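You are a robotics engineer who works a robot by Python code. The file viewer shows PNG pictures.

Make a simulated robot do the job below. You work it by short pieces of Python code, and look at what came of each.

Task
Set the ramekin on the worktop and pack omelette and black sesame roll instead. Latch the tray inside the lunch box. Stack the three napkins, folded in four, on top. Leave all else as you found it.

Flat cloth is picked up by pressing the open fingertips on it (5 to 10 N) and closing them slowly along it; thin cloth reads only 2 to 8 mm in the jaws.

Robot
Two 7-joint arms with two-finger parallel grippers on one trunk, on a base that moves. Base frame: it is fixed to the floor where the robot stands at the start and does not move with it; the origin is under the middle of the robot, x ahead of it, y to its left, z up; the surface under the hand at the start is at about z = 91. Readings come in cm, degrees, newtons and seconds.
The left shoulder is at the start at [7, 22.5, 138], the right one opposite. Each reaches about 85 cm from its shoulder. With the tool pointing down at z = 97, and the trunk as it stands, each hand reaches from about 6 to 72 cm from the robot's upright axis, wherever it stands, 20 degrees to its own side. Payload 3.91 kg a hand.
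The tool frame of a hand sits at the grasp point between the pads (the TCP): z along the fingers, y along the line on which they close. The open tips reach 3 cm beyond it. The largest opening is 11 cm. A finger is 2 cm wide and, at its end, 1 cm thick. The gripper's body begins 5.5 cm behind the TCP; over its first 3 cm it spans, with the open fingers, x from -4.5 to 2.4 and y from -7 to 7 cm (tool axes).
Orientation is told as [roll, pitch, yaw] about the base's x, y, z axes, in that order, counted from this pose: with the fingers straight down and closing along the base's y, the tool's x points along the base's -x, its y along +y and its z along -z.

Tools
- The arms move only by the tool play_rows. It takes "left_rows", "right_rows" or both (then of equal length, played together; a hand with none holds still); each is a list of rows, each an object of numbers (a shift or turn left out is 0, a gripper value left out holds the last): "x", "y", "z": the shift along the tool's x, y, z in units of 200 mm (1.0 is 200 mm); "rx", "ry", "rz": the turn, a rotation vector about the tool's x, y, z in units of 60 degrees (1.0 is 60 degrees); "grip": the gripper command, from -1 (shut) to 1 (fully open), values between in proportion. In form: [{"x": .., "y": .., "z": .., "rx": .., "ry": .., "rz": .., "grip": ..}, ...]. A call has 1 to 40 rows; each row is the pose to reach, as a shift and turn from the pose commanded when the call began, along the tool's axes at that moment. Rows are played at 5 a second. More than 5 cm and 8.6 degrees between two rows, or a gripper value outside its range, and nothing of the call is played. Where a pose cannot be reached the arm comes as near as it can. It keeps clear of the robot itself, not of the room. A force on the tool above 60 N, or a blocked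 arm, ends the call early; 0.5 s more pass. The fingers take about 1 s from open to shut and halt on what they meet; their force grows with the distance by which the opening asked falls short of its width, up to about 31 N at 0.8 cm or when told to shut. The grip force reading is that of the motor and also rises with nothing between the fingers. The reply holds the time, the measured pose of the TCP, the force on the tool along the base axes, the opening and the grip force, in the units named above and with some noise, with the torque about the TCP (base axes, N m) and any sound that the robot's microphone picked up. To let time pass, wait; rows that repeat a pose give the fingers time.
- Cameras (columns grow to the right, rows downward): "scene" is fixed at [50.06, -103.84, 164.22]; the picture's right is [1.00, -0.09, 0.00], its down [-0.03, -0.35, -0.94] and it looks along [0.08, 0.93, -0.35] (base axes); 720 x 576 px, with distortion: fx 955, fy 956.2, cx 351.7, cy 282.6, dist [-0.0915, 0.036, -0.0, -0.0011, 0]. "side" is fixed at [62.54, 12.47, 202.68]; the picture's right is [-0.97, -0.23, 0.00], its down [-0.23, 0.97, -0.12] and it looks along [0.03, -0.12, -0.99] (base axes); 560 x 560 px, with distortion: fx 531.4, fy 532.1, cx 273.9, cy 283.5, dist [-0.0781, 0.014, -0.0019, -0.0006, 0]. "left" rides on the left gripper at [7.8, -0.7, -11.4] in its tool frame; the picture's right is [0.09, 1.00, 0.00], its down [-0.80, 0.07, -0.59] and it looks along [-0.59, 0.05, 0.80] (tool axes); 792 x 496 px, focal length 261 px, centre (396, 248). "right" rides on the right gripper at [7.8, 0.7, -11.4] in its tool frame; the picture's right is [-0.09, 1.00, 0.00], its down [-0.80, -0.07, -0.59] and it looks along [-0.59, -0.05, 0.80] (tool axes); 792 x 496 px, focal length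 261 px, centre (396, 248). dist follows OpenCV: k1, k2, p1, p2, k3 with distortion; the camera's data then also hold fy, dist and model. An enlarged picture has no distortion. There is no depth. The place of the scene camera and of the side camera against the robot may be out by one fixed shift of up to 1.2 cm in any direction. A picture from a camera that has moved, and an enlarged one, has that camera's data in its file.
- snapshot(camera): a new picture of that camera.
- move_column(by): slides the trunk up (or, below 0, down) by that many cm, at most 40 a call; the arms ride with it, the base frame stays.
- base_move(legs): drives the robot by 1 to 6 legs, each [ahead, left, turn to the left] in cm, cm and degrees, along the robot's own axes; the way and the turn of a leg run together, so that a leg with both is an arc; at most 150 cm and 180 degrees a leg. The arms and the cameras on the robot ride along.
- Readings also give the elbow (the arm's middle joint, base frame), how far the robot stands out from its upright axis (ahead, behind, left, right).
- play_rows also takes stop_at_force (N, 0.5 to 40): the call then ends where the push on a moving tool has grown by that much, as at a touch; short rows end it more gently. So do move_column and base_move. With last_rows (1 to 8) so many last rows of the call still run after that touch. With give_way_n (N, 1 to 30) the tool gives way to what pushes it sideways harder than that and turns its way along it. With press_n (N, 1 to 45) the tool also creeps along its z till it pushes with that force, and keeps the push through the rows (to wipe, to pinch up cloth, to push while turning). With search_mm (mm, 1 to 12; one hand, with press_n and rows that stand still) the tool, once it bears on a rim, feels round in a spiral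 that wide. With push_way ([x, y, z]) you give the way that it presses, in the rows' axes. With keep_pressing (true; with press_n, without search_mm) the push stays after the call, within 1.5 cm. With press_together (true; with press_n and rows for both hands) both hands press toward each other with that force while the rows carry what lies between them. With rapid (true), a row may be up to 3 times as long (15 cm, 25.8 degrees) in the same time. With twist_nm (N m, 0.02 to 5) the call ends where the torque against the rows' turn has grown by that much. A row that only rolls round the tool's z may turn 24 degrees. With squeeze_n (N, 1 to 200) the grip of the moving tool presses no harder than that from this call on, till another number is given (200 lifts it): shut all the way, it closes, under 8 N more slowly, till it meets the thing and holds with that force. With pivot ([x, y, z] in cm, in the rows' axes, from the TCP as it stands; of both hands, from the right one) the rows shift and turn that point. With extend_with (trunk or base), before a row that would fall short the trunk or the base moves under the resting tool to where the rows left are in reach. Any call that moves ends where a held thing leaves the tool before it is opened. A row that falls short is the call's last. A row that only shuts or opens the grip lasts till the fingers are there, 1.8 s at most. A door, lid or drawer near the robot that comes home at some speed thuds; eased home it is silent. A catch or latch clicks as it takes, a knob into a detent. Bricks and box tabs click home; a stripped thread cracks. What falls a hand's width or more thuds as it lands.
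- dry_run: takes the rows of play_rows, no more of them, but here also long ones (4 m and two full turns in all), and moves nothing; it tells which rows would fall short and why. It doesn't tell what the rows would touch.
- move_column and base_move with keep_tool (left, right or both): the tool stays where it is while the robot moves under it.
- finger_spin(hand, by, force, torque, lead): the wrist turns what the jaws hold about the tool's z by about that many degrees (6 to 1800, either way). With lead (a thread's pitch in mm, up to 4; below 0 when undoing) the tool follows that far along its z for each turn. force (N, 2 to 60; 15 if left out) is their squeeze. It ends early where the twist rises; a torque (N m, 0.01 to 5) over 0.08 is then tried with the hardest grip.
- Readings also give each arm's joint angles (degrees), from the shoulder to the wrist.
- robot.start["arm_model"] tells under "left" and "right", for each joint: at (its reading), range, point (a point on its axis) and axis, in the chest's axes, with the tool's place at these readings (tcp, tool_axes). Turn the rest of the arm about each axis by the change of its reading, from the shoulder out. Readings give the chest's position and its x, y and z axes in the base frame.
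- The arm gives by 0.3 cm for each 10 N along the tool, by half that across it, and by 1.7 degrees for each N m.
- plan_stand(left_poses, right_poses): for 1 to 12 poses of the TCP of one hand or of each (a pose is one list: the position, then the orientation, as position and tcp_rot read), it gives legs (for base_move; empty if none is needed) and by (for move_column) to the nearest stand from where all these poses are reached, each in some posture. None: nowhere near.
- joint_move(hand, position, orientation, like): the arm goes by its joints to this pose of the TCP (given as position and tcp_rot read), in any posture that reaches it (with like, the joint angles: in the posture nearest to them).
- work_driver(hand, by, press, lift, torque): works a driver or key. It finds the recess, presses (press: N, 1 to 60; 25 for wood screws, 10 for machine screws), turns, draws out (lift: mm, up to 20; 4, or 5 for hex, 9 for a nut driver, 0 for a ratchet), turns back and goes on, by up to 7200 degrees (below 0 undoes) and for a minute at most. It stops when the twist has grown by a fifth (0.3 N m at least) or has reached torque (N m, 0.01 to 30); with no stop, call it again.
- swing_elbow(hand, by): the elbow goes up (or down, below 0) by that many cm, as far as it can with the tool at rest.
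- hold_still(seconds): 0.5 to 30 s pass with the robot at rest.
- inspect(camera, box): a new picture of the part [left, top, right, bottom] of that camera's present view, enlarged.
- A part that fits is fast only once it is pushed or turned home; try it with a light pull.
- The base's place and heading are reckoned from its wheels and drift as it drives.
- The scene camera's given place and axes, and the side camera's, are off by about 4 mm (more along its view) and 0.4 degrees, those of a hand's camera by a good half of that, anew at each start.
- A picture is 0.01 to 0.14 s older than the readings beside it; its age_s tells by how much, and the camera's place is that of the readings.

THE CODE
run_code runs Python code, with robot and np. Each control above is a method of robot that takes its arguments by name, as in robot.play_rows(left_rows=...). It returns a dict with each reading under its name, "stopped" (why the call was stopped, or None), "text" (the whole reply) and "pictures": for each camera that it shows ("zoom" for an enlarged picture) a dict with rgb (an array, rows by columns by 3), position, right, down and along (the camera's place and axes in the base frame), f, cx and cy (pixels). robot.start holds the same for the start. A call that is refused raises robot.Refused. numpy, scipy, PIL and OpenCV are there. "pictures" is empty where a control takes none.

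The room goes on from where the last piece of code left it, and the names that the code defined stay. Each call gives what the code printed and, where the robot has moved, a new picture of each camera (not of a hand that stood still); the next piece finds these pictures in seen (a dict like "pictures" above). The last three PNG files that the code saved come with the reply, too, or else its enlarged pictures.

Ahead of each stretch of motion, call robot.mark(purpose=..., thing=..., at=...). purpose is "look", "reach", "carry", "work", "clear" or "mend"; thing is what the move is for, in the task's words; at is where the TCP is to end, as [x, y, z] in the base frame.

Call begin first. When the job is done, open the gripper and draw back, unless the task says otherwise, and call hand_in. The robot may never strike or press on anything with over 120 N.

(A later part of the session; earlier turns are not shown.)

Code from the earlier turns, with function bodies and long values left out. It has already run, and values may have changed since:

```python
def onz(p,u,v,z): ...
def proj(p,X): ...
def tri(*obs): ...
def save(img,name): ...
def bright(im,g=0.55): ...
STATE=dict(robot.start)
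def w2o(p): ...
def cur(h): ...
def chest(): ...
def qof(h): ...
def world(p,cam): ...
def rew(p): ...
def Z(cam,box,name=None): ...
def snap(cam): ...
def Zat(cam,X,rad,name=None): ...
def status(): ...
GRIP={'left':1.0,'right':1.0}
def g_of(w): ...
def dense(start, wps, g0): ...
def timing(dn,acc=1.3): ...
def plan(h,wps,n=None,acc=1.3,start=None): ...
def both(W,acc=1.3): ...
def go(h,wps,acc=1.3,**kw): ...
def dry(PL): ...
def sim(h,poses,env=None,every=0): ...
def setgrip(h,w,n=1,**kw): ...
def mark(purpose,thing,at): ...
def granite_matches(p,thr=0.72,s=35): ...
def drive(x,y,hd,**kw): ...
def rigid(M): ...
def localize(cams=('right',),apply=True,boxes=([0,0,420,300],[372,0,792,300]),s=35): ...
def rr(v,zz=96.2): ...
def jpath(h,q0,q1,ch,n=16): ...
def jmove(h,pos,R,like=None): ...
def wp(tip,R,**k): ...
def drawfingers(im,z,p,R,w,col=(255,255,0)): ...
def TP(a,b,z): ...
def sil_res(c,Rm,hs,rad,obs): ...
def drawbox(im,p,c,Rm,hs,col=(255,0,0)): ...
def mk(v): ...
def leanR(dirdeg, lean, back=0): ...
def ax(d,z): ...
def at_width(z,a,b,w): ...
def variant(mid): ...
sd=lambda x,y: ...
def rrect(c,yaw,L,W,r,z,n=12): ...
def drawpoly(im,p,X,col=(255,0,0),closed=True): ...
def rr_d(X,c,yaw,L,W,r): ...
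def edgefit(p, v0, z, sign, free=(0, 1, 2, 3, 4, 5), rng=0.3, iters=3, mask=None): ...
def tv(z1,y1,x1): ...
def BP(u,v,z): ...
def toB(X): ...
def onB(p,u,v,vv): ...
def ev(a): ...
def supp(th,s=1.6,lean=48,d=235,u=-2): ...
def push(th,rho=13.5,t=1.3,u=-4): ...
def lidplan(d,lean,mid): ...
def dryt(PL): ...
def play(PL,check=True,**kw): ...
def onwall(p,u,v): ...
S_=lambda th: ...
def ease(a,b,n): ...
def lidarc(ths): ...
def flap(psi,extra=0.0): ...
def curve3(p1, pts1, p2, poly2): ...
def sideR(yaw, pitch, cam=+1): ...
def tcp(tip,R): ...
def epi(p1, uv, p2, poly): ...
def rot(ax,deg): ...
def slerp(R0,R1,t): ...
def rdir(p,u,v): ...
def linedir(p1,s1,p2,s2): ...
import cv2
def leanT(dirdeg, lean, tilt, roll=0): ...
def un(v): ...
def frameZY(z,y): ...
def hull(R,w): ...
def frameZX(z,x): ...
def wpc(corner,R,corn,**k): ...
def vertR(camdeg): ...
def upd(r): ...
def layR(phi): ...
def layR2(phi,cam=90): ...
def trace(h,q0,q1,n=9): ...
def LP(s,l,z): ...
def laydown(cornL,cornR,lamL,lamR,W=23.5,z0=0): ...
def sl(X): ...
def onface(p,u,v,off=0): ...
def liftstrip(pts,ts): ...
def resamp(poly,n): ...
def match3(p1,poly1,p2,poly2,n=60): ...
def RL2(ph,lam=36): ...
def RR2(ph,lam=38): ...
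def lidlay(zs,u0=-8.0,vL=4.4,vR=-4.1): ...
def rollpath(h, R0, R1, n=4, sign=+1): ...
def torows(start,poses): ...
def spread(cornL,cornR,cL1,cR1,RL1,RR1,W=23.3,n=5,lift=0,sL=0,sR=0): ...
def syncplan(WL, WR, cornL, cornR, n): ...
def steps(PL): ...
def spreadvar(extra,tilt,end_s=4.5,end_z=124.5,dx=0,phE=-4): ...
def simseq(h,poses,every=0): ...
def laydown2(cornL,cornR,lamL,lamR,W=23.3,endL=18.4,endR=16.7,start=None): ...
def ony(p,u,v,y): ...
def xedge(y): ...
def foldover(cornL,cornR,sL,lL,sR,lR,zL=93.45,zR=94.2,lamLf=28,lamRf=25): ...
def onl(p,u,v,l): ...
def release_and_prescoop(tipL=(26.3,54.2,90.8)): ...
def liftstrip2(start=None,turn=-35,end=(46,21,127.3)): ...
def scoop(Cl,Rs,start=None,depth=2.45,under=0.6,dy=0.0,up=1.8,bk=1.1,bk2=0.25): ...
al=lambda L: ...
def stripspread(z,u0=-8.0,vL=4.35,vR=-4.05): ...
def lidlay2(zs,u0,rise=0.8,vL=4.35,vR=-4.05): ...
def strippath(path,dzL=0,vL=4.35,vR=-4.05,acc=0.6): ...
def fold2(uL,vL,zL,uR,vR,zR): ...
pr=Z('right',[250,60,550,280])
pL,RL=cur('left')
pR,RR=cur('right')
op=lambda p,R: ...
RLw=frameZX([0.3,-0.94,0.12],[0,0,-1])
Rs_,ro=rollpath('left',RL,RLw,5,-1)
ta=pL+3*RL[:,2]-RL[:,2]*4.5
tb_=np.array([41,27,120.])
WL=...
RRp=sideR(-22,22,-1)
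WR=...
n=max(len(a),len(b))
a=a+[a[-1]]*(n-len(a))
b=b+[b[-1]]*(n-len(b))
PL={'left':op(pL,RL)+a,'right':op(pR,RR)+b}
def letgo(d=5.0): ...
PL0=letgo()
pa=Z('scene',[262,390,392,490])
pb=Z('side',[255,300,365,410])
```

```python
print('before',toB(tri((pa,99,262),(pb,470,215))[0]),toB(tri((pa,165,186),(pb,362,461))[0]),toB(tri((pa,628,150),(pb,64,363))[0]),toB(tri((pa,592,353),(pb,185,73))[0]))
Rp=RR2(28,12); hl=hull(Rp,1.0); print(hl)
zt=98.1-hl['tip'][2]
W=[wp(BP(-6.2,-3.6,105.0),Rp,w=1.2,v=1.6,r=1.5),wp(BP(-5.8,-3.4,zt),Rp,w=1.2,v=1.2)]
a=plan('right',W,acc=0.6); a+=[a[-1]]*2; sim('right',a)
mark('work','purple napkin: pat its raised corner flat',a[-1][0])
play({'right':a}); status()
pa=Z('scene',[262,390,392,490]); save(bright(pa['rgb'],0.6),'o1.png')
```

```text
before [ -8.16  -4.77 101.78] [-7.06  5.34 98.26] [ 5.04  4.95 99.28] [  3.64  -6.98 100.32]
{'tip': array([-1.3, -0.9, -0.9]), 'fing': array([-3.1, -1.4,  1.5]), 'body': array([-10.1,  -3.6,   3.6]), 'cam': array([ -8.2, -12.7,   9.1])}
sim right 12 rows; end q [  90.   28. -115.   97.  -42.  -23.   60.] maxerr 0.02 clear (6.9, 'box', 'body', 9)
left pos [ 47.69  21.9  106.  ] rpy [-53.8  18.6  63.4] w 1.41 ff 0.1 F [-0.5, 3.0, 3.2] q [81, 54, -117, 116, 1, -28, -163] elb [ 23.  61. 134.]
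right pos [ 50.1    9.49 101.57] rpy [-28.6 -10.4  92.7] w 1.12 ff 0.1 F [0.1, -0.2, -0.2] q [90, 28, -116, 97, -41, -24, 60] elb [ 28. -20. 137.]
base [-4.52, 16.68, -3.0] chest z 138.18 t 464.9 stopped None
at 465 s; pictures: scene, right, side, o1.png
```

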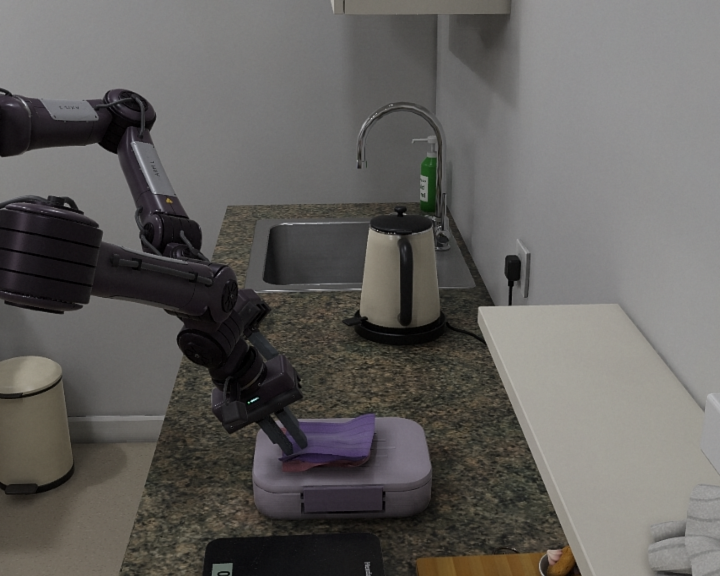

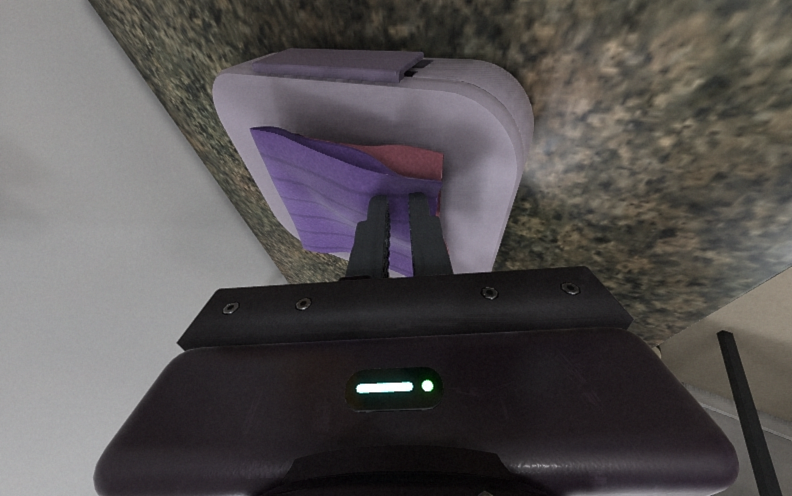

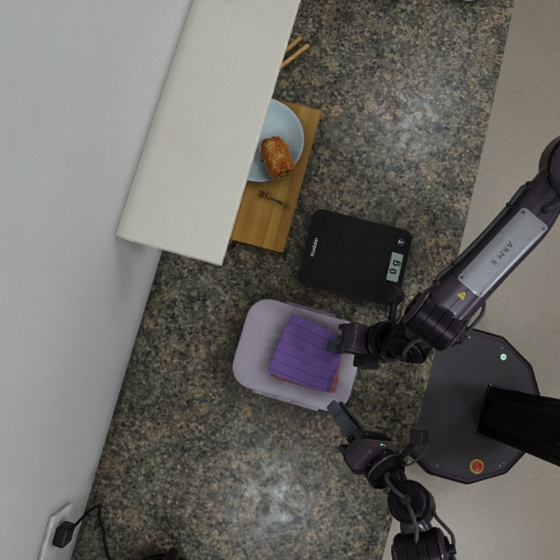

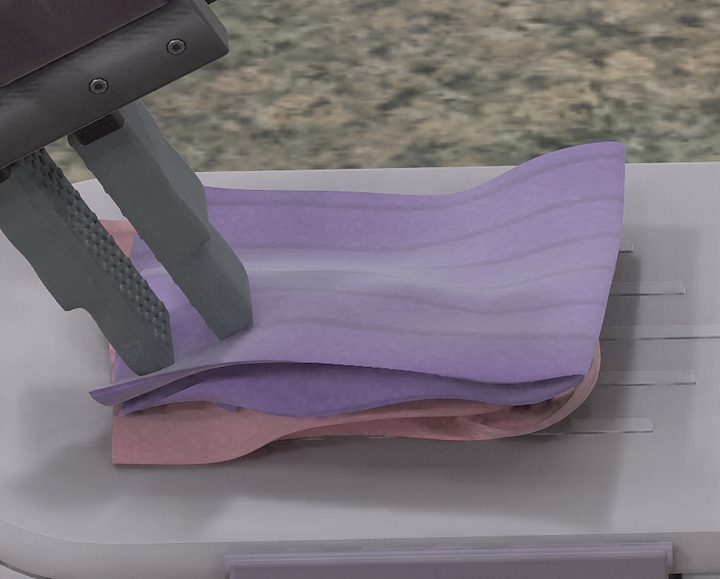

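```python
p,R=cur('right')
r=play({'right':[(p+[0,0,-d_],R,GRIP['right']) for d_ in (0.3,0.55,0.7,0.7)]},check=False,stop_at_force=6); print(STATE['right_force'],cur('right')[0]-p,r['stopped'])
pL,RL=cur('left'); pR,RR=cur('right')
Rs_,ro=rollpath('left',RL,RLw,5,-1); ta=pL+3*RL[:,2]; tb_=np.array([41,27,120.])
WL=[wp(ta+(tb_-ta)*t,R_,w=2.6,a=8.2,r=6) for t,R_ in zip((.5,.75,.9,.97,1),Rs_)]
WR=[dict(p=pR+[0,0,6],R=RR,w=1.2,v=1.8,r=2.5),wp([54,-3,118],slerp(RR,RRp,0.35),w=2.2,v=3,r=6),wp([63,-22,131],RRp,w=2.6,v=3)]
a=plan('left',WL,acc=0.8); b=plan('right',WR,acc=0.8); n=max(len(a),len(b))
a=a+[a[-1]]*(n-len(a)); b=b+[b[-1]]*(n-len(b))
PL={'left':a,'right':b}; steps(PL); sim('left',a); sim('right',b)
mark('reach','grey napkin',b[-1][0]); play(PL); status()
pa=Z('scene',[262,390,392,490]); save(bright(pa['rgb'],0.6),'o1.png')
pr=Zat('right',[80,-53,125],13); save(bright(pr['rgb'],0.9),'o2.png')
pa=Z('scene',[620,466,720,576]); save(bright(pa['rgb'],1.0),'o3.png')
```

```text
[1.9, -0.4, -0.6] [-0.01  0.03 -0.67] None
left max step 1.55 8.19
right max step 2.88 3.98
sim left 34 rows; end q [  68.   81. -110.  117.   28.   39.   69.] maxerr 0.01 clear (9.5, 'box', 'body', 0)
sim right 34 rows; end q [ 119.   60. -115.  103.  -47.  -43.   47.] maxerr 0.01 clear (6.9, 'box', 'body', 0)
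left pos [ 40.11  29.94 119.56] rpy [-179.2  -82.8  106.6] w 2.41 ff 0.1 F [0.3, 2.1, 2.8] q [66, 81, -108, 117, 28, 40, 69] elb [ 11.  68. 135.]
right pos [ 60.41 -20.92 132.21] rpy [-68.1   0.1  68.1] w 2.42 ff 0.1 F [2.0, -0.6, -1.9] q [119, 60, -114, 103, -48, -43, 47] elb [ 15. -32. 145.]
base [-4.52, 16.68, -3.0] chest z 138.02 t 473.3 stopped None
at 473 s; pictures: scene, right, left, side, o1.png, o2.png, o3.png
```

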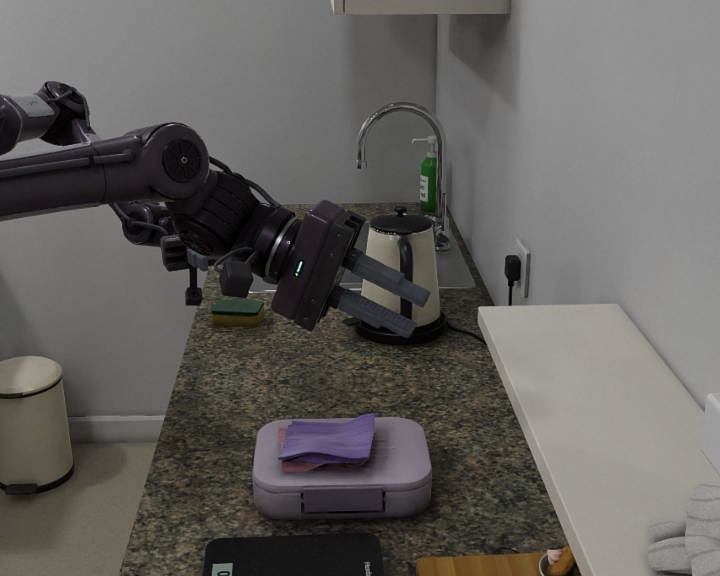

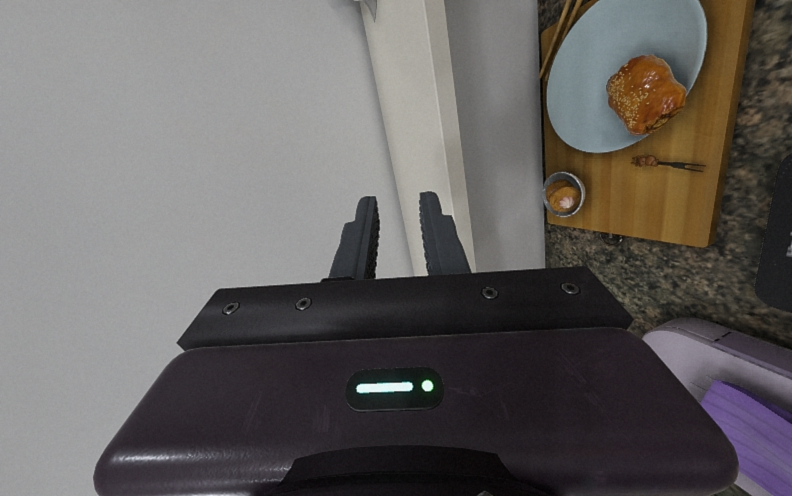

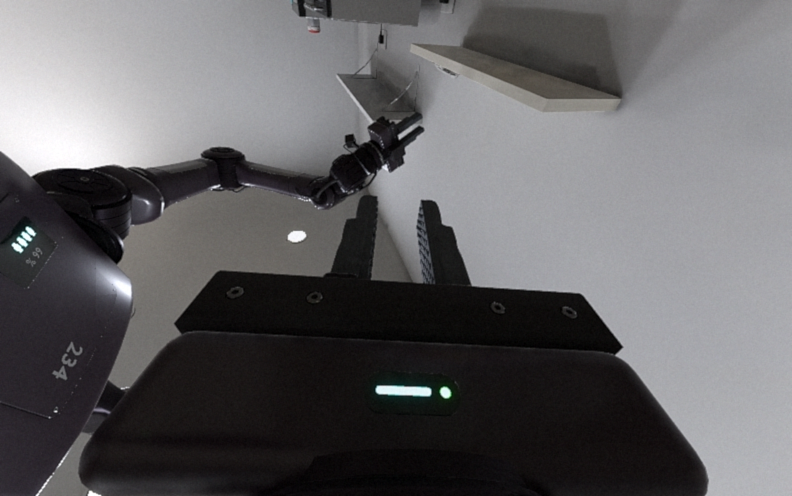

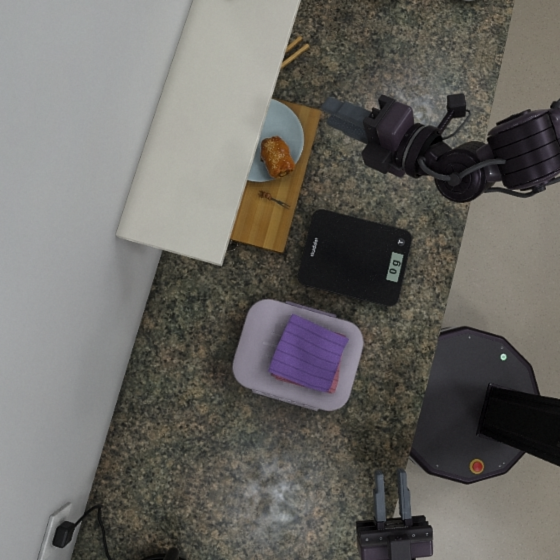

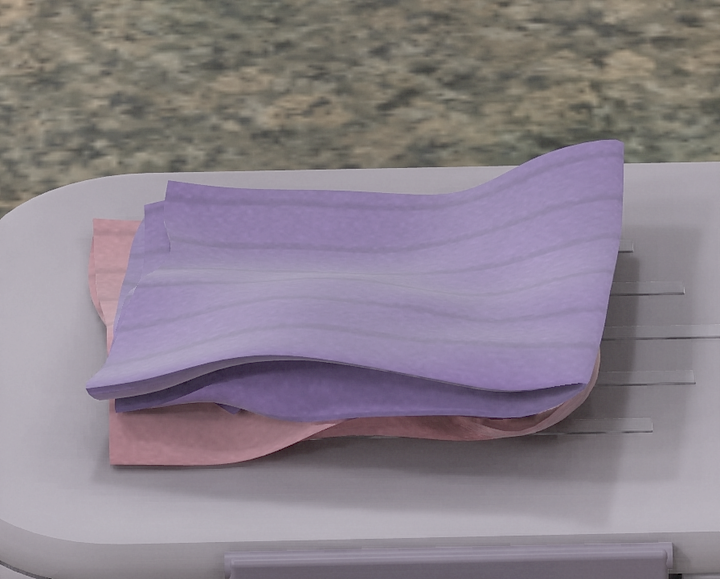

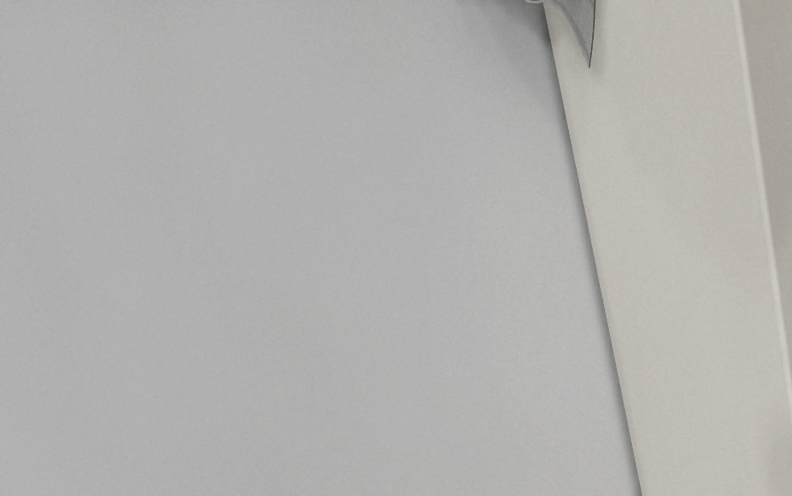

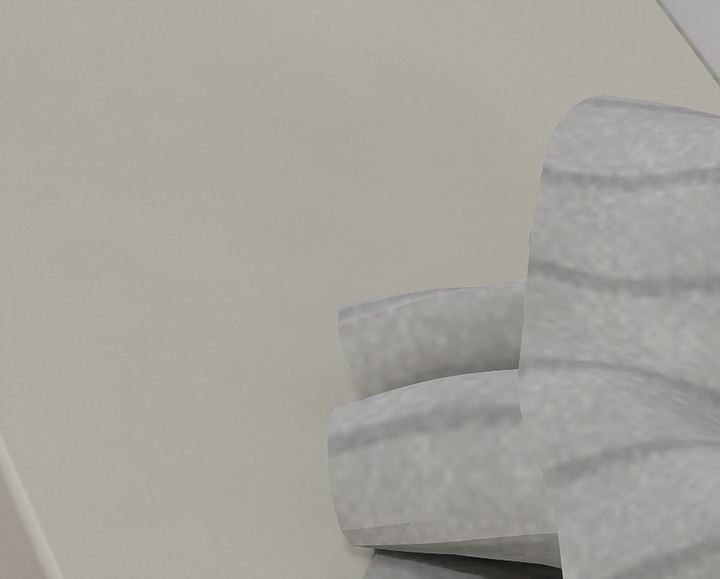

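```python
print('corner',onz(pr,590,68,122.1).round(1))
for uv in [(345,543),(340,310),(590,97),(530,370)]: print(uv,[onz(pa,*uv,z).round(1).tolist() for z in (122.5,125,128)])
ps=Z('side',[190,0,290,40]); save(bright(ps['rgb'],1.2),'o1.png')
```

```text
corner [ 84.2 -42.5 122.1]
(345, 543) [[75.4, -49.8, 122.5], [73.9, -52.9, 125.0], [72.1, -56.7, 128.0]]
(340, 310) [[77.4, -44.5, 122.5], [75.8, -48.0, 125.0], [73.9, -52.1, 128.0]]
(590, 97) [[83.5, -39.3, 122.5], [81.6, -43.0, 125.0], [79.2, -47.5, 128.0]]
(530, 370) [[79.6, -46.2, 122.5], [77.9, -49.6, 125.0], [75.8, -53.6, 128.0]]
at 473 s; pictures: o1.png
```

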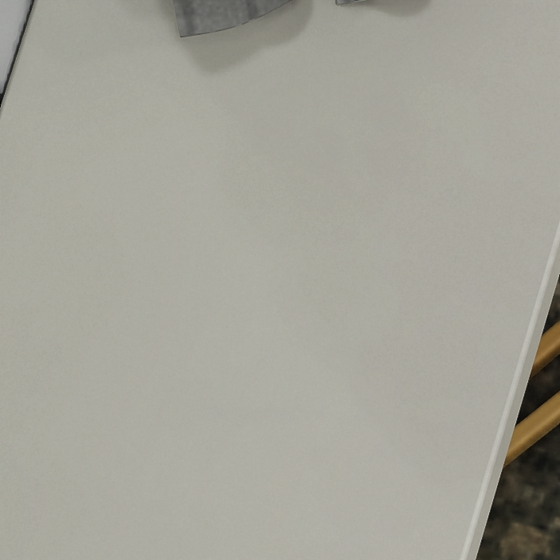

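```python
print(tri((ps,180,38),(pr,590,68)))
print(epi(ps,(336,6),pa,[(340,310),(338,322),(360,395)]), epi(ps,(260,15),pa,[(720,115),(600,97),(565,110),(545,160)]))
pr=Z('right',[335,0,405,40]); save(pr['rgb'],'o1.png')
```

```text
(array([ 84.53, -42.54, 121.94]), array([0.12, 0.12]))
(array([ 78.96, -43.79, 122.19]), np.float64(1.2), array([340., 310.])) (array([ 81.83, -42.11, 124.21]), np.float64(0.01), array([573.75, 106.75]))
at 473 s; pictures: o1.png
```

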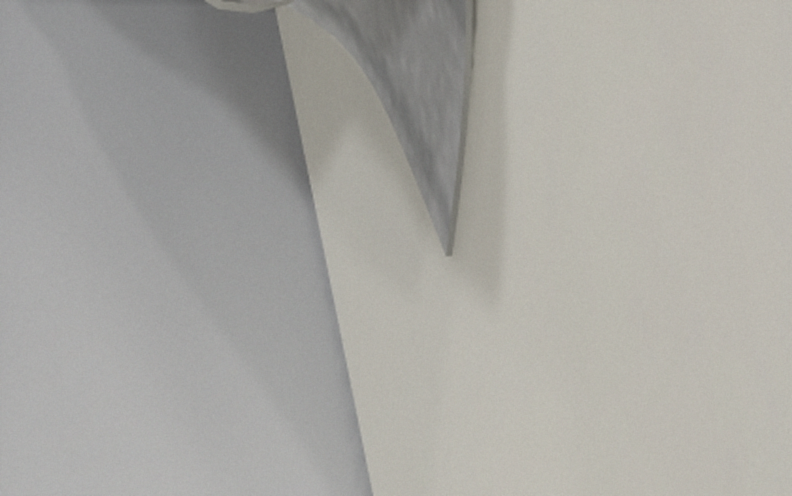

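```python
drive(-3.5,-10,-2.7); status()
localize(('left','right'),apply=False)
pr=Zat('right',[79,-51,124],11); save(pr['rgb'],'o2.png'); pg1=pr
```

```text
drive [  2.29 -26.93   0.  ] None time: 475.9 | chest axes: [[0.9985, -0.0552, -0.0036], [0.0552, 0.9985, 0.0006], [0.0036, -0.0008, 1.0]]
left pos [ 41.23   2.8  119.56] rpy [179.9 -82.9 107.3] w 2.41 ff 0.0 F [-0.2, 4.8, 3.6] q [66, 81, -108, 117, 28, 40, 69] elb [ 12.  41. 135.]
right pos [ 61.42 -48.08 132.16] rpy [-68.    0.1  68. ] w 2.42 ff 0.1 F [2.0, -1.0, 0.0] q [119, 60, -114, 103, -48, -43, 47] elb [ 16. -59. 145.]
base [-3.54, -10.2, -3.1] chest z 138.02 t 475.9 stopped None
left no match
right 8 7 rot 0.13 shift [-0.21  0.22] at [ 83. -63.] rms 0.004 scale 0.9989
at 476 s; pictures: scene, right, left, side, o2.png
```

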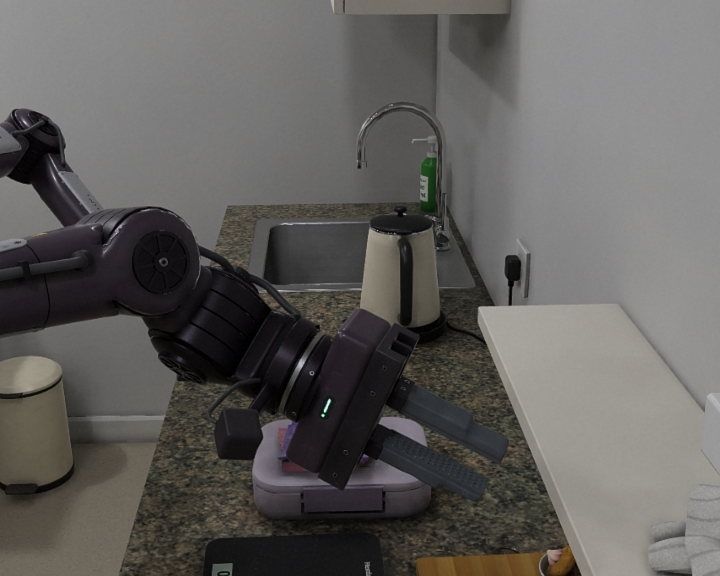

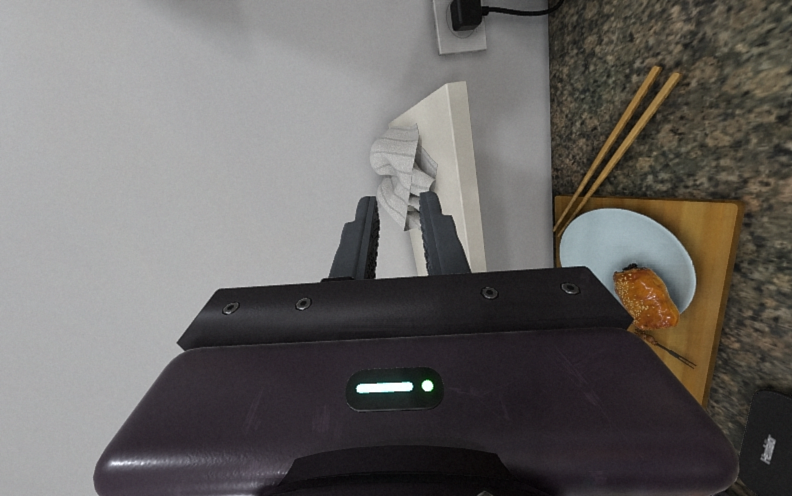

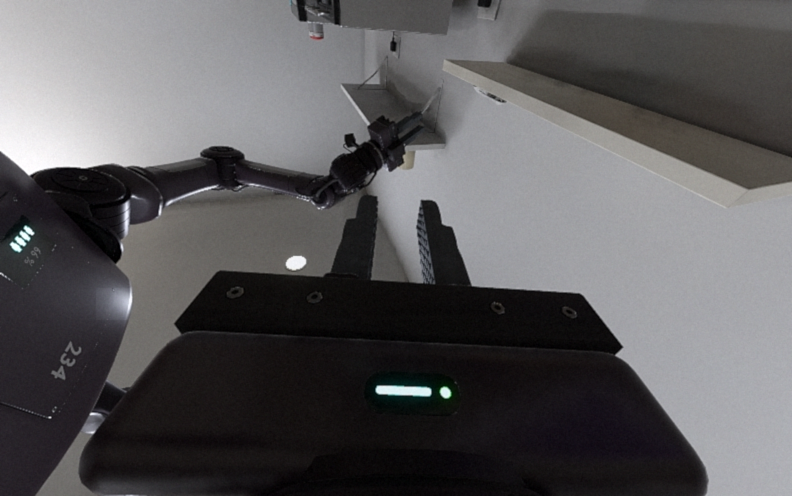

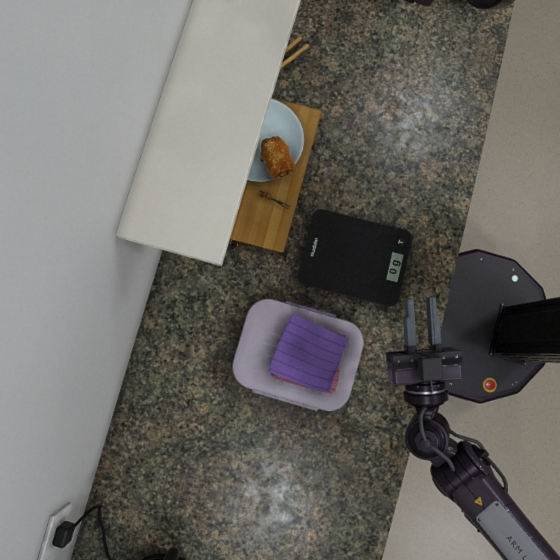

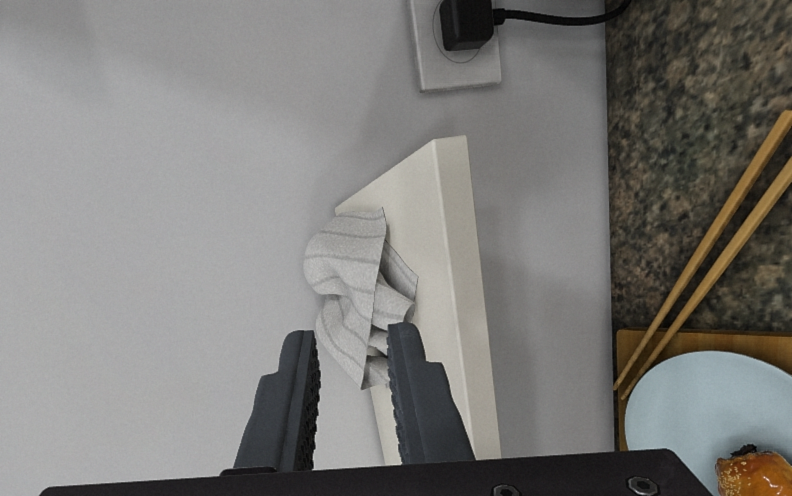

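```python
localize(('right',))
pg1=Z('right',[355,110,455,240]); im=pg1['rgb']; save(im,'o1.png'); save(np.rot90(im,-1),'o2.png')
pa=Z('scene',[620,466,720,576])
for X in ([78,-50,122],[78,-55,122],[78,-45,122],[82,-50,122],[78,-50,126]): print(X,proj(pg1,X).round())
```

```text
right 8 8 rot 0.11 shift [-0.21  0.22] at [ 83. -64.] rms 0.005 scale 0.9986
D [-0.25  0.41  0.45]
[78, -50, 122] [[484. 254.]]
[78, -55, 122] [[453.  87.]]
[78, -45, 122] [[512. 408.]]
[82, -50, 122] [[435. 261.]]
[78, -50, 126] [[366. 283.]]
at 476 s; pictures: o1.png, o2.png
```

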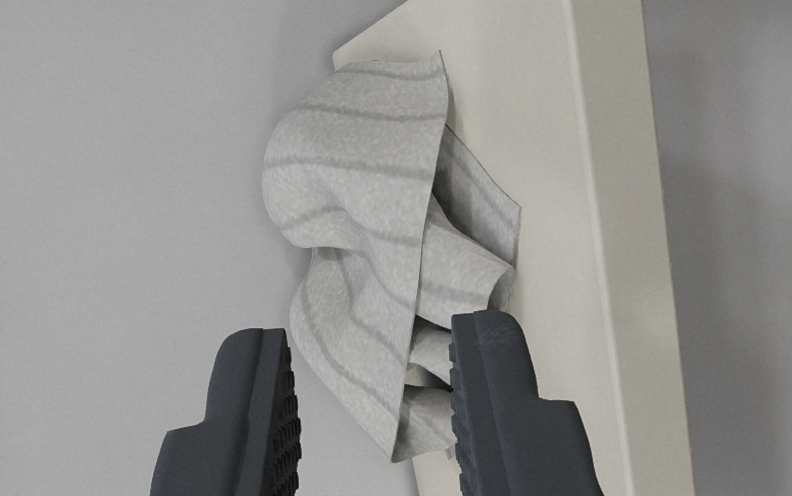

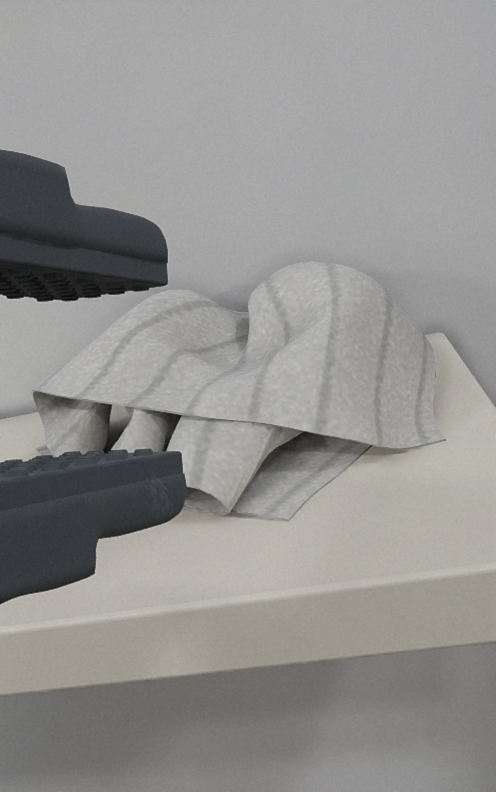

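```python
for nm,uv,zs_ in [('corner',(440,50),(122.1,122.6,123.2)),('touch',(447,110),(122.1,122.6)),('low corner',(520,208),(122.1,)),('low edge',(447,127),(122.1,))]:
    print(nm,[onz(pg1,*uv,z).round(1).tolist() for z in zs_])
fe=[(447,110),(440,150),(428,205),(420,270),(412,335),(402,400),(392,460)]
for uv in [(562,575),(545,470),(520,400),(527,280),(540,180),(575,105)]: print(uv,epi(pa,uv,pg1,fe))
for yaw in (0,10,15,20,25,30):
    R_=sideR(yaw,18,-1); tip=np.array([79.5,-55,123.8])
    rows=plan('right',[wp(tip-R_[:,2]*7+[0,0,1],R_),wp(tip,R_)]); print(yaw,end=' '); sim('right',rows)
```

```text
corner [[78.2, -56.1, 122.1], [77.1, -55.9, 122.6], [75.8, -55.7, 123.2]]
touch [[78.5, -54.4, 122.1], [77.4, -54.3, 122.6]]
low corner [[74.9, -51.1, 122.1]]
low edge [[78.7, -54.0, 122.1]]
(562, 575) (array([ 77.35, -52.16, 123.64]), np.float64(0.01), array([431.  , 191.25]))
(545, 470) (array([ 77.76, -50.55, 124.1 ]), np.float64(0.0), array([422.4, 250.5]))
(520, 400) (array([ 77.79, -49.53, 124.48]), np.float64(0.02), array([418.  , 286.25]))
(527, 280) (array([ 78.77, -47.37, 124.89]), np.float64(0.01), array([408.5 , 357.75]))
(540, 180) (array([ 79.72, -45.49, 125.26]), np.float64(0.01), array([399.5, 415. ]))
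(575, 105) (array([ 80.92, -43.9 , 125.44]), np.float64(0.0), array([392.5, 457. ]))
0 sim right 8 rows; end q [  99.   45. -121.   54.   -2.   -1.   21.] maxerr 0.02 clear (1.1, 'shelf', 'body', 7)
10 sim right 9 rows; end q [  96.   45. -120.   46.    2.   14.   17.] maxerr 0.01 clear (0.8, 'shelf', 'body', 8)
15 sim right 9 rows; end q [  94.   43. -118.   40.    4.   23.   16.] maxerr 0.02 clear (0.6, 'shelf', 'body', 8)
20 sim right 10 rows; end q [  90.   40. -116.   31.    6.   33.   15.] maxerr 0.01 clear (0.2, 'shelf', 'body', 9)
25 sim right 11 rows; end q [  85.   31. -111.   12.    6.   47.   13.] maxerr 0.02 clear (-0.2, 'shelf', 'body', 10)
30 sim right 11 rows; end q [  85.   34. -105.   15.   -0.   51.    4.] maxerr 7.28 clear (0.5, 'shelf', 'body', 10)
at 476 s; pictures: none, as the robot has not moved
```

```python
Rd=sideR(12,9,-1); wD=5.6
up_=-Rd[:,1] if Rd[2,1]<0 else Rd[:,1]
def padpose(pad,w=wD): return np.array(pad)-up_*w/2   # tip centre for a given upper pad tip
pre=padpose([69.3,-53.0,124.0])
a=plan('right',[wp(pre,Rd,w=wD,v=2.2)],acc=0.8); sim('right',a+plan('right',[wp(padpose([77.2,-51.4,123.6]),Rd),wp(padpose([77.2,-51.4,122.1]),Rd)],start=a[-1][:2]))
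mark('reach','corner of the grey napkin',tcp(padpose([77.1,-51.4,122.1]),Rd))
play({'right':a}); status()
pg2=Zat('right',[77,-51,123],6); save(np.rot90(pg2['rgb'],-1),'o2.png'); save(pg2['rgb'],'o1.png')
```

```text
sim right 13 rows; end q [  91.   48. -126.   57.   22.    4.   18.] maxerr 0.02 clear (2.2, 'shelf', 'body', 12)
left pos [ 40.87   3.   119.55] rpy [179.9 -82.8 107.6] w 2.41 ff 0.1 F [0.3, 4.0, 3.8] q [66, 81, -108, 117, 28, 40, 69] elb [ 12.  41. 135.]
right pos [ 66.02 -53.6  121.7 ] rpy [-80.9   0.  102.2] w 5.5 ff 0.0 F [0.3, -1.9, -0.9] q [96, 67, -123, 80, 18, 2, 7] elb [ 14. -60. 138.]
base [-3.54, -10.19, -3.1] chest z 138.0 t 478.5 stopped None
at 478 s; pictures: scene, right, side, o2.png, o1.png
```

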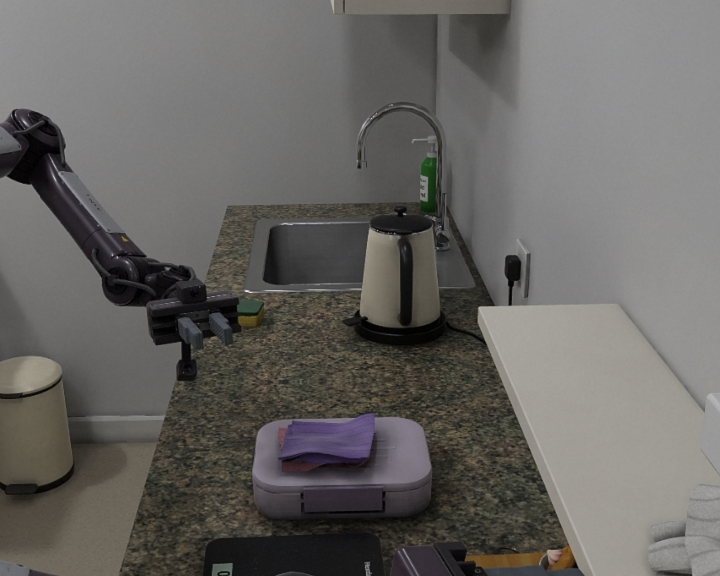

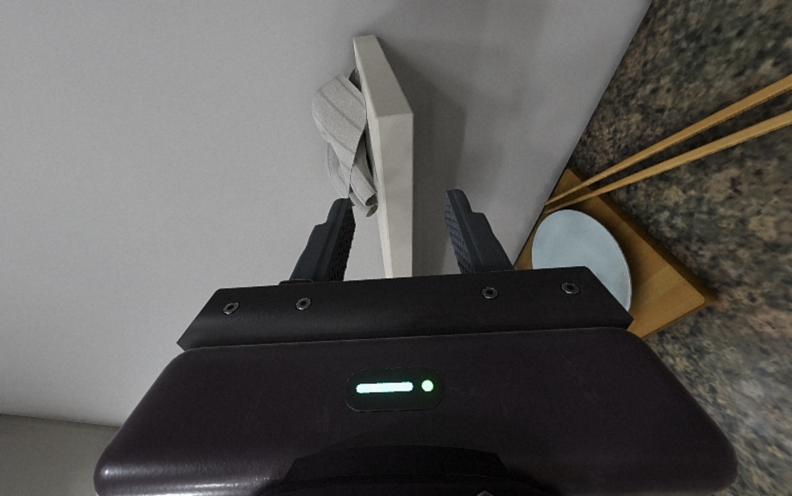

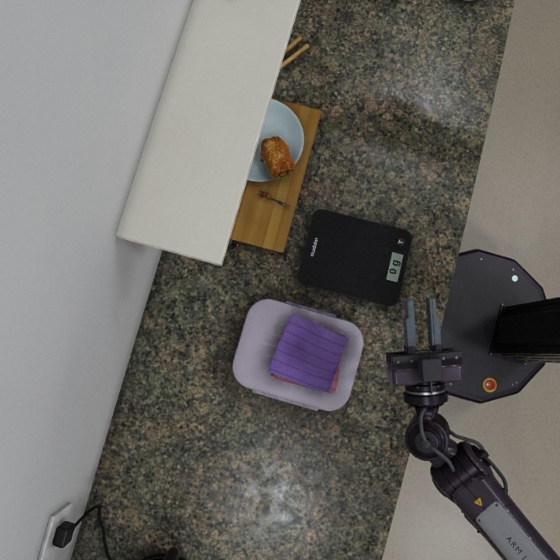

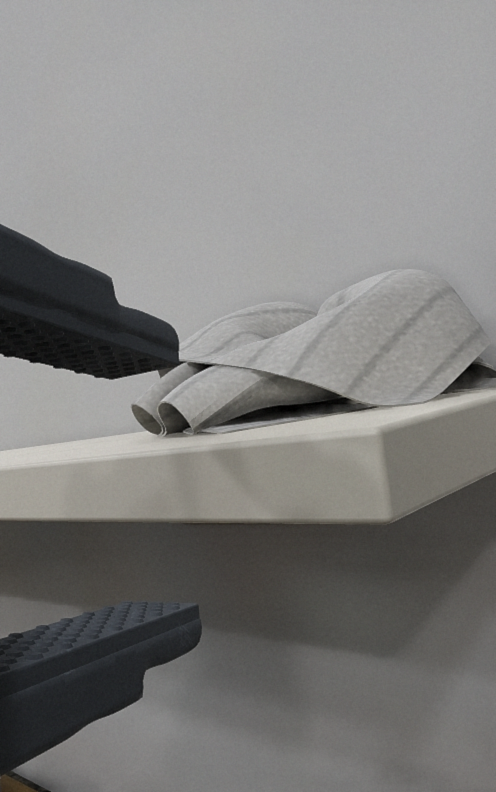

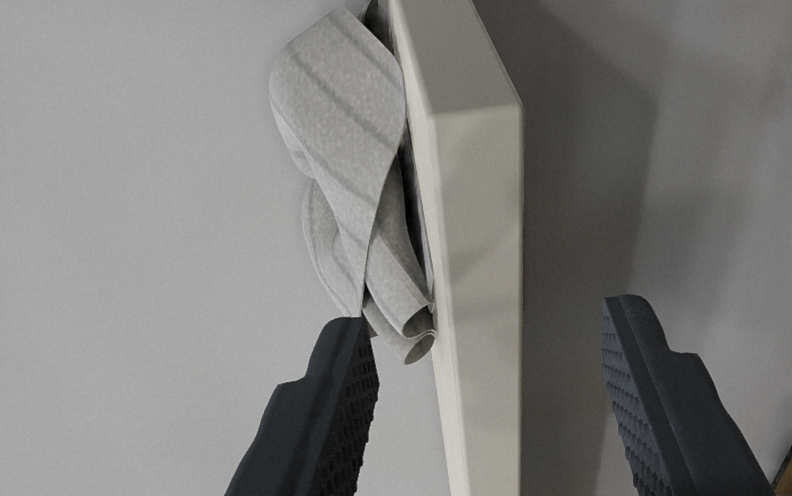

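```python
pg2=Z('right',[335,120,400,225]); save(pg2['rgb'],'o1.png')
pg3=Z('right',[355,165,390,222]); save(pg3['rgb'],'o2.png')
im=pg1['rgb'][150:400,380:600]; save(cv2.resize(im,None,fx=3,fy=3,interpolation=cv2.INTER_CUBIC),'o3.png')
for X in ([74.9,-51.1,122.1],[78.7,-54,122.1],[75.4,-49.8,122.5],[78,-56.1,122.2]): print(X,proj(pg2,X).round(),proj(pg3,X).round())
```

```text
[74.9, -51.1, 122.1] [[437. 301.]] [[428. 162.]]
[78.7, -54, 122.1] [[393.  39.]] [[ 347. -320.]]
[75.4, -49.8, 122.5] [[420. 348.]] [[396. 249.]]
[78, -56.1, 122.2] [[373. -73.]] [[ 310. -526.]]
at 478 s; pictures: o1.png, o2.png, o3.png
```

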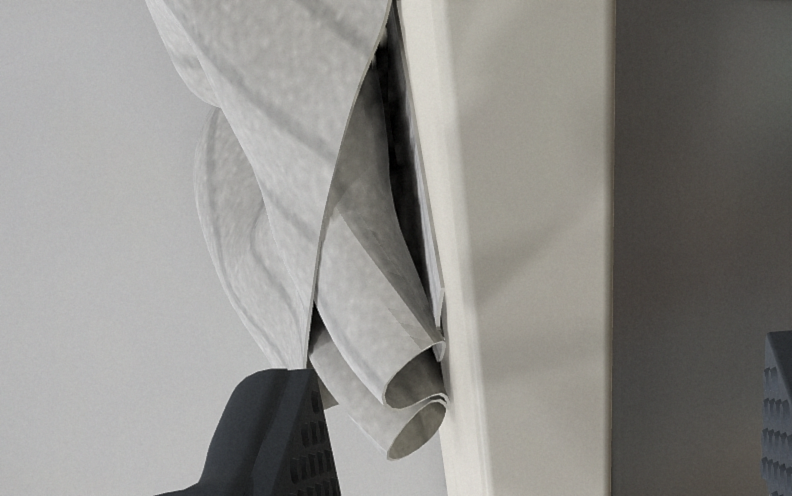

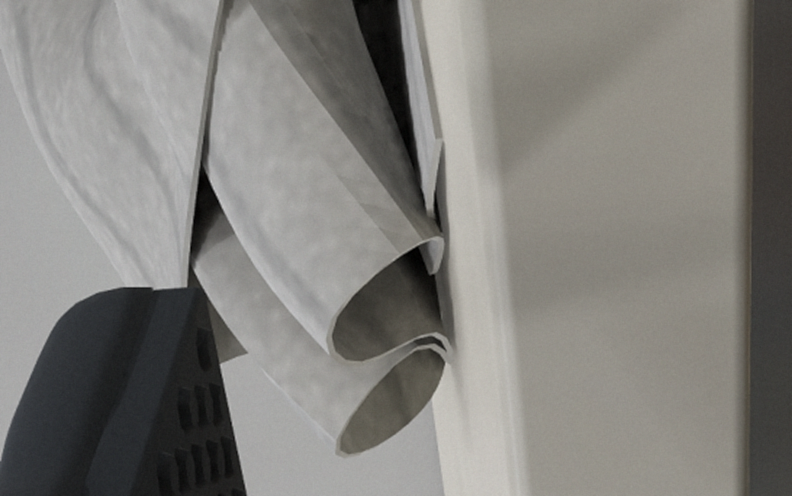

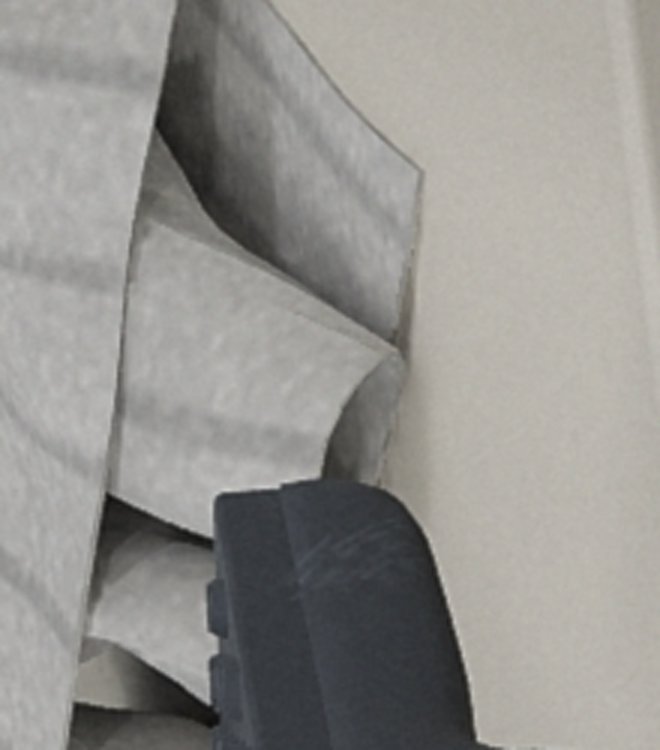

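```python
Cc,e_=tri((pg1,521,208),(pg3,441,139)); print('corner',Cc,e_)
print('tube front',tri((pg1,513,266),(pg3,432,237)))
for uv in [(490,255),(465,238),(448,222),(437,198)]: print('tube side',epi(pg1,uv,pg2,[(437,340),(410,270),(392,215),(385,120),(378,60)]))
for uv in [(447,110),(440,150),(431,191),(422,250)]: print('top edge',epi(pg1,uv,pg2,[(391,0),(380,50),(355,110),(330,190),(315,290),(307,365)]))
print('shelf edge',[onz(pg1,*uv,122).round(2) for uv in [(570,0),(590,200),(625,490)]])
print('from pg2',[tri((pg1,*a_),(pg2,*b_))[0] for a_,b_ in []])
Rd=sideR(14,9,-1); up_=-Rd[:,1] if Rd[2,1]<0 else Rd[:,1]
pad=np.array([77.3,-51.3,122.15])
im=pg1['rgb'].copy(); drawfingers(im,pg1,tcp(padpose(pad),Rd),Rd,wD); save(im,'o1.png')
```

```text
corner [ 75.2  -51.12 121.92] [0.01 0.01]
tube front (array([ 75.88, -49.55, 122.12]), array([0.01, 0.01]))
tube side (array([ 76.84, -49.97, 122.33]), np.float64(0.01), array([419.45, 294.5 ]))
tube side (array([ 77.98, -50.61, 122.53]), np.float64(0.0), array([398.3 , 234.25]))
tube side (array([ 79.08, -51.2 , 122.52]), np.float64(0.0), array([389.2, 177. ]))
tube side (array([ 79.79, -52.01, 122.42]), np.float64(0.0), array([385., 120.]))
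top edge (array([ 78.24, -54.41, 122.22]), np.float64(0.0), array([384.95,  27.5 ]))
top edge (array([ 77.49, -53.27, 123.03]), np.float64(0.0), array([352.5, 118. ]))
top edge (array([ 77.54, -52.18, 123.54]), np.float64(0.0), array([333.75, 178.  ]))
top edge (array([ 78.03, -50.57, 124.01]), np.float64(0.01), array([321.75, 245.  ]))
shelf edge [array([ 70.9 , -55.45, 122.  ]), array([ 71.35, -50.93, 122.  ]), array([ 71.82, -43.19, 122.  ])]
from pg2 []
at 478 s; pictures: o1.png
```

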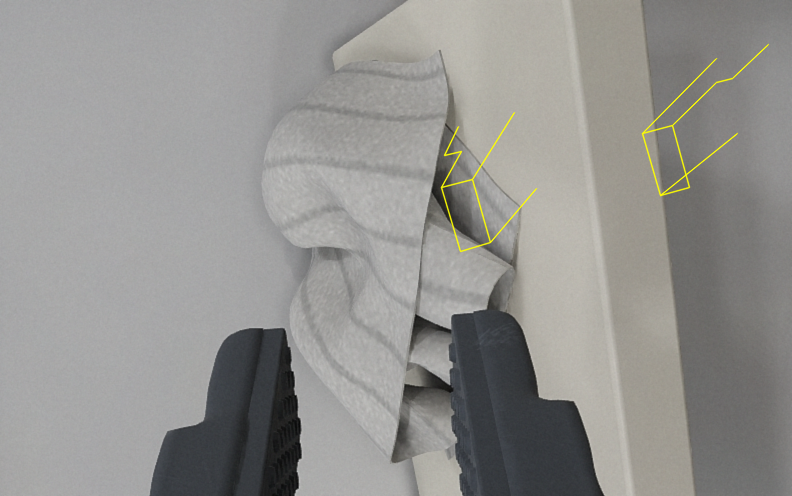

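```python
Rd=sideR(5,9,-1); up_=-Rd[:,1] if Rd[2,1]<0 else Rd[:,1]; wD=5.5
a=plan('right',[wp(padpose([74,-52.0,122.9],wD),Rd,w=5.6,v=1.5,r=1.5),wp(padpose([77.75,-51.55,122.45],wD),Rd,w=5.6,v=1.0)],acc=0.6); sim('right',a)
play({'right':a})
p,R=cur('right'); r=play({'right':[(p+[0,0,-d_],R,GRIP['right']) for d_ in (0.2,0.4,0.6,0.8,0.95)]},check=False,stop_at_force=5); print(r['stopped'])
status(); p,R=cur('right'); print('pad',p+3*R[:,2]+up_*STATE['right_width']/2)
pg=Z('right',[300,150,400,270]); save(np.rot90(pg['rgb'],-1),'o1.png')
pa=Z('scene',[600,466,720,576]); save(pa['rgb'],'o2.png')
```

```text
sim right 9 rows; end q [  89.   49. -119.   61.   16.   -5.   15.] maxerr 0.01 clear (2.0, 'shelf', 'body', 8)
stopped in row 5 (right hand): the force on the tool changed by as much as was asked; the commanded pose now lies on the row's line, as far along as the tool got
stopped in row 5 (right hand): the force on the tool changed by as much as was asked; the commanded pose now lies on the row's line, as far along as the tool got
left pos [ 40.87   3.03 119.54] rpy [-180.   -82.8  107.5] w 2.41 ff 0.0 F [0.4, 4.0, 4.3] q [66, 81, -108, 117, 28, 40, 69] elb [ 12.  41. 135.]
right pos [ 74.34 -51.9  119.81] rpy [-81.5  -0.2  94.8] w 5.52 ff 0.7 F [1.2, 0.2, 2.1] q [88, 49, -120, 60, 18, -5, 15] elb [ 22. -55. 136.]
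base [-3.54, -10.19, -3.1] chest z 138.02 t 482.7 stopped stopped in row 5 (right hand): the force on the tool changed by as much as was asked; the commanded pose now lies on the row's line, as far along as the tool got
pad [ 77.73 -51.62 122.09]
at 483 s; pictures: scene, right, side, o1.png, o2.png
```

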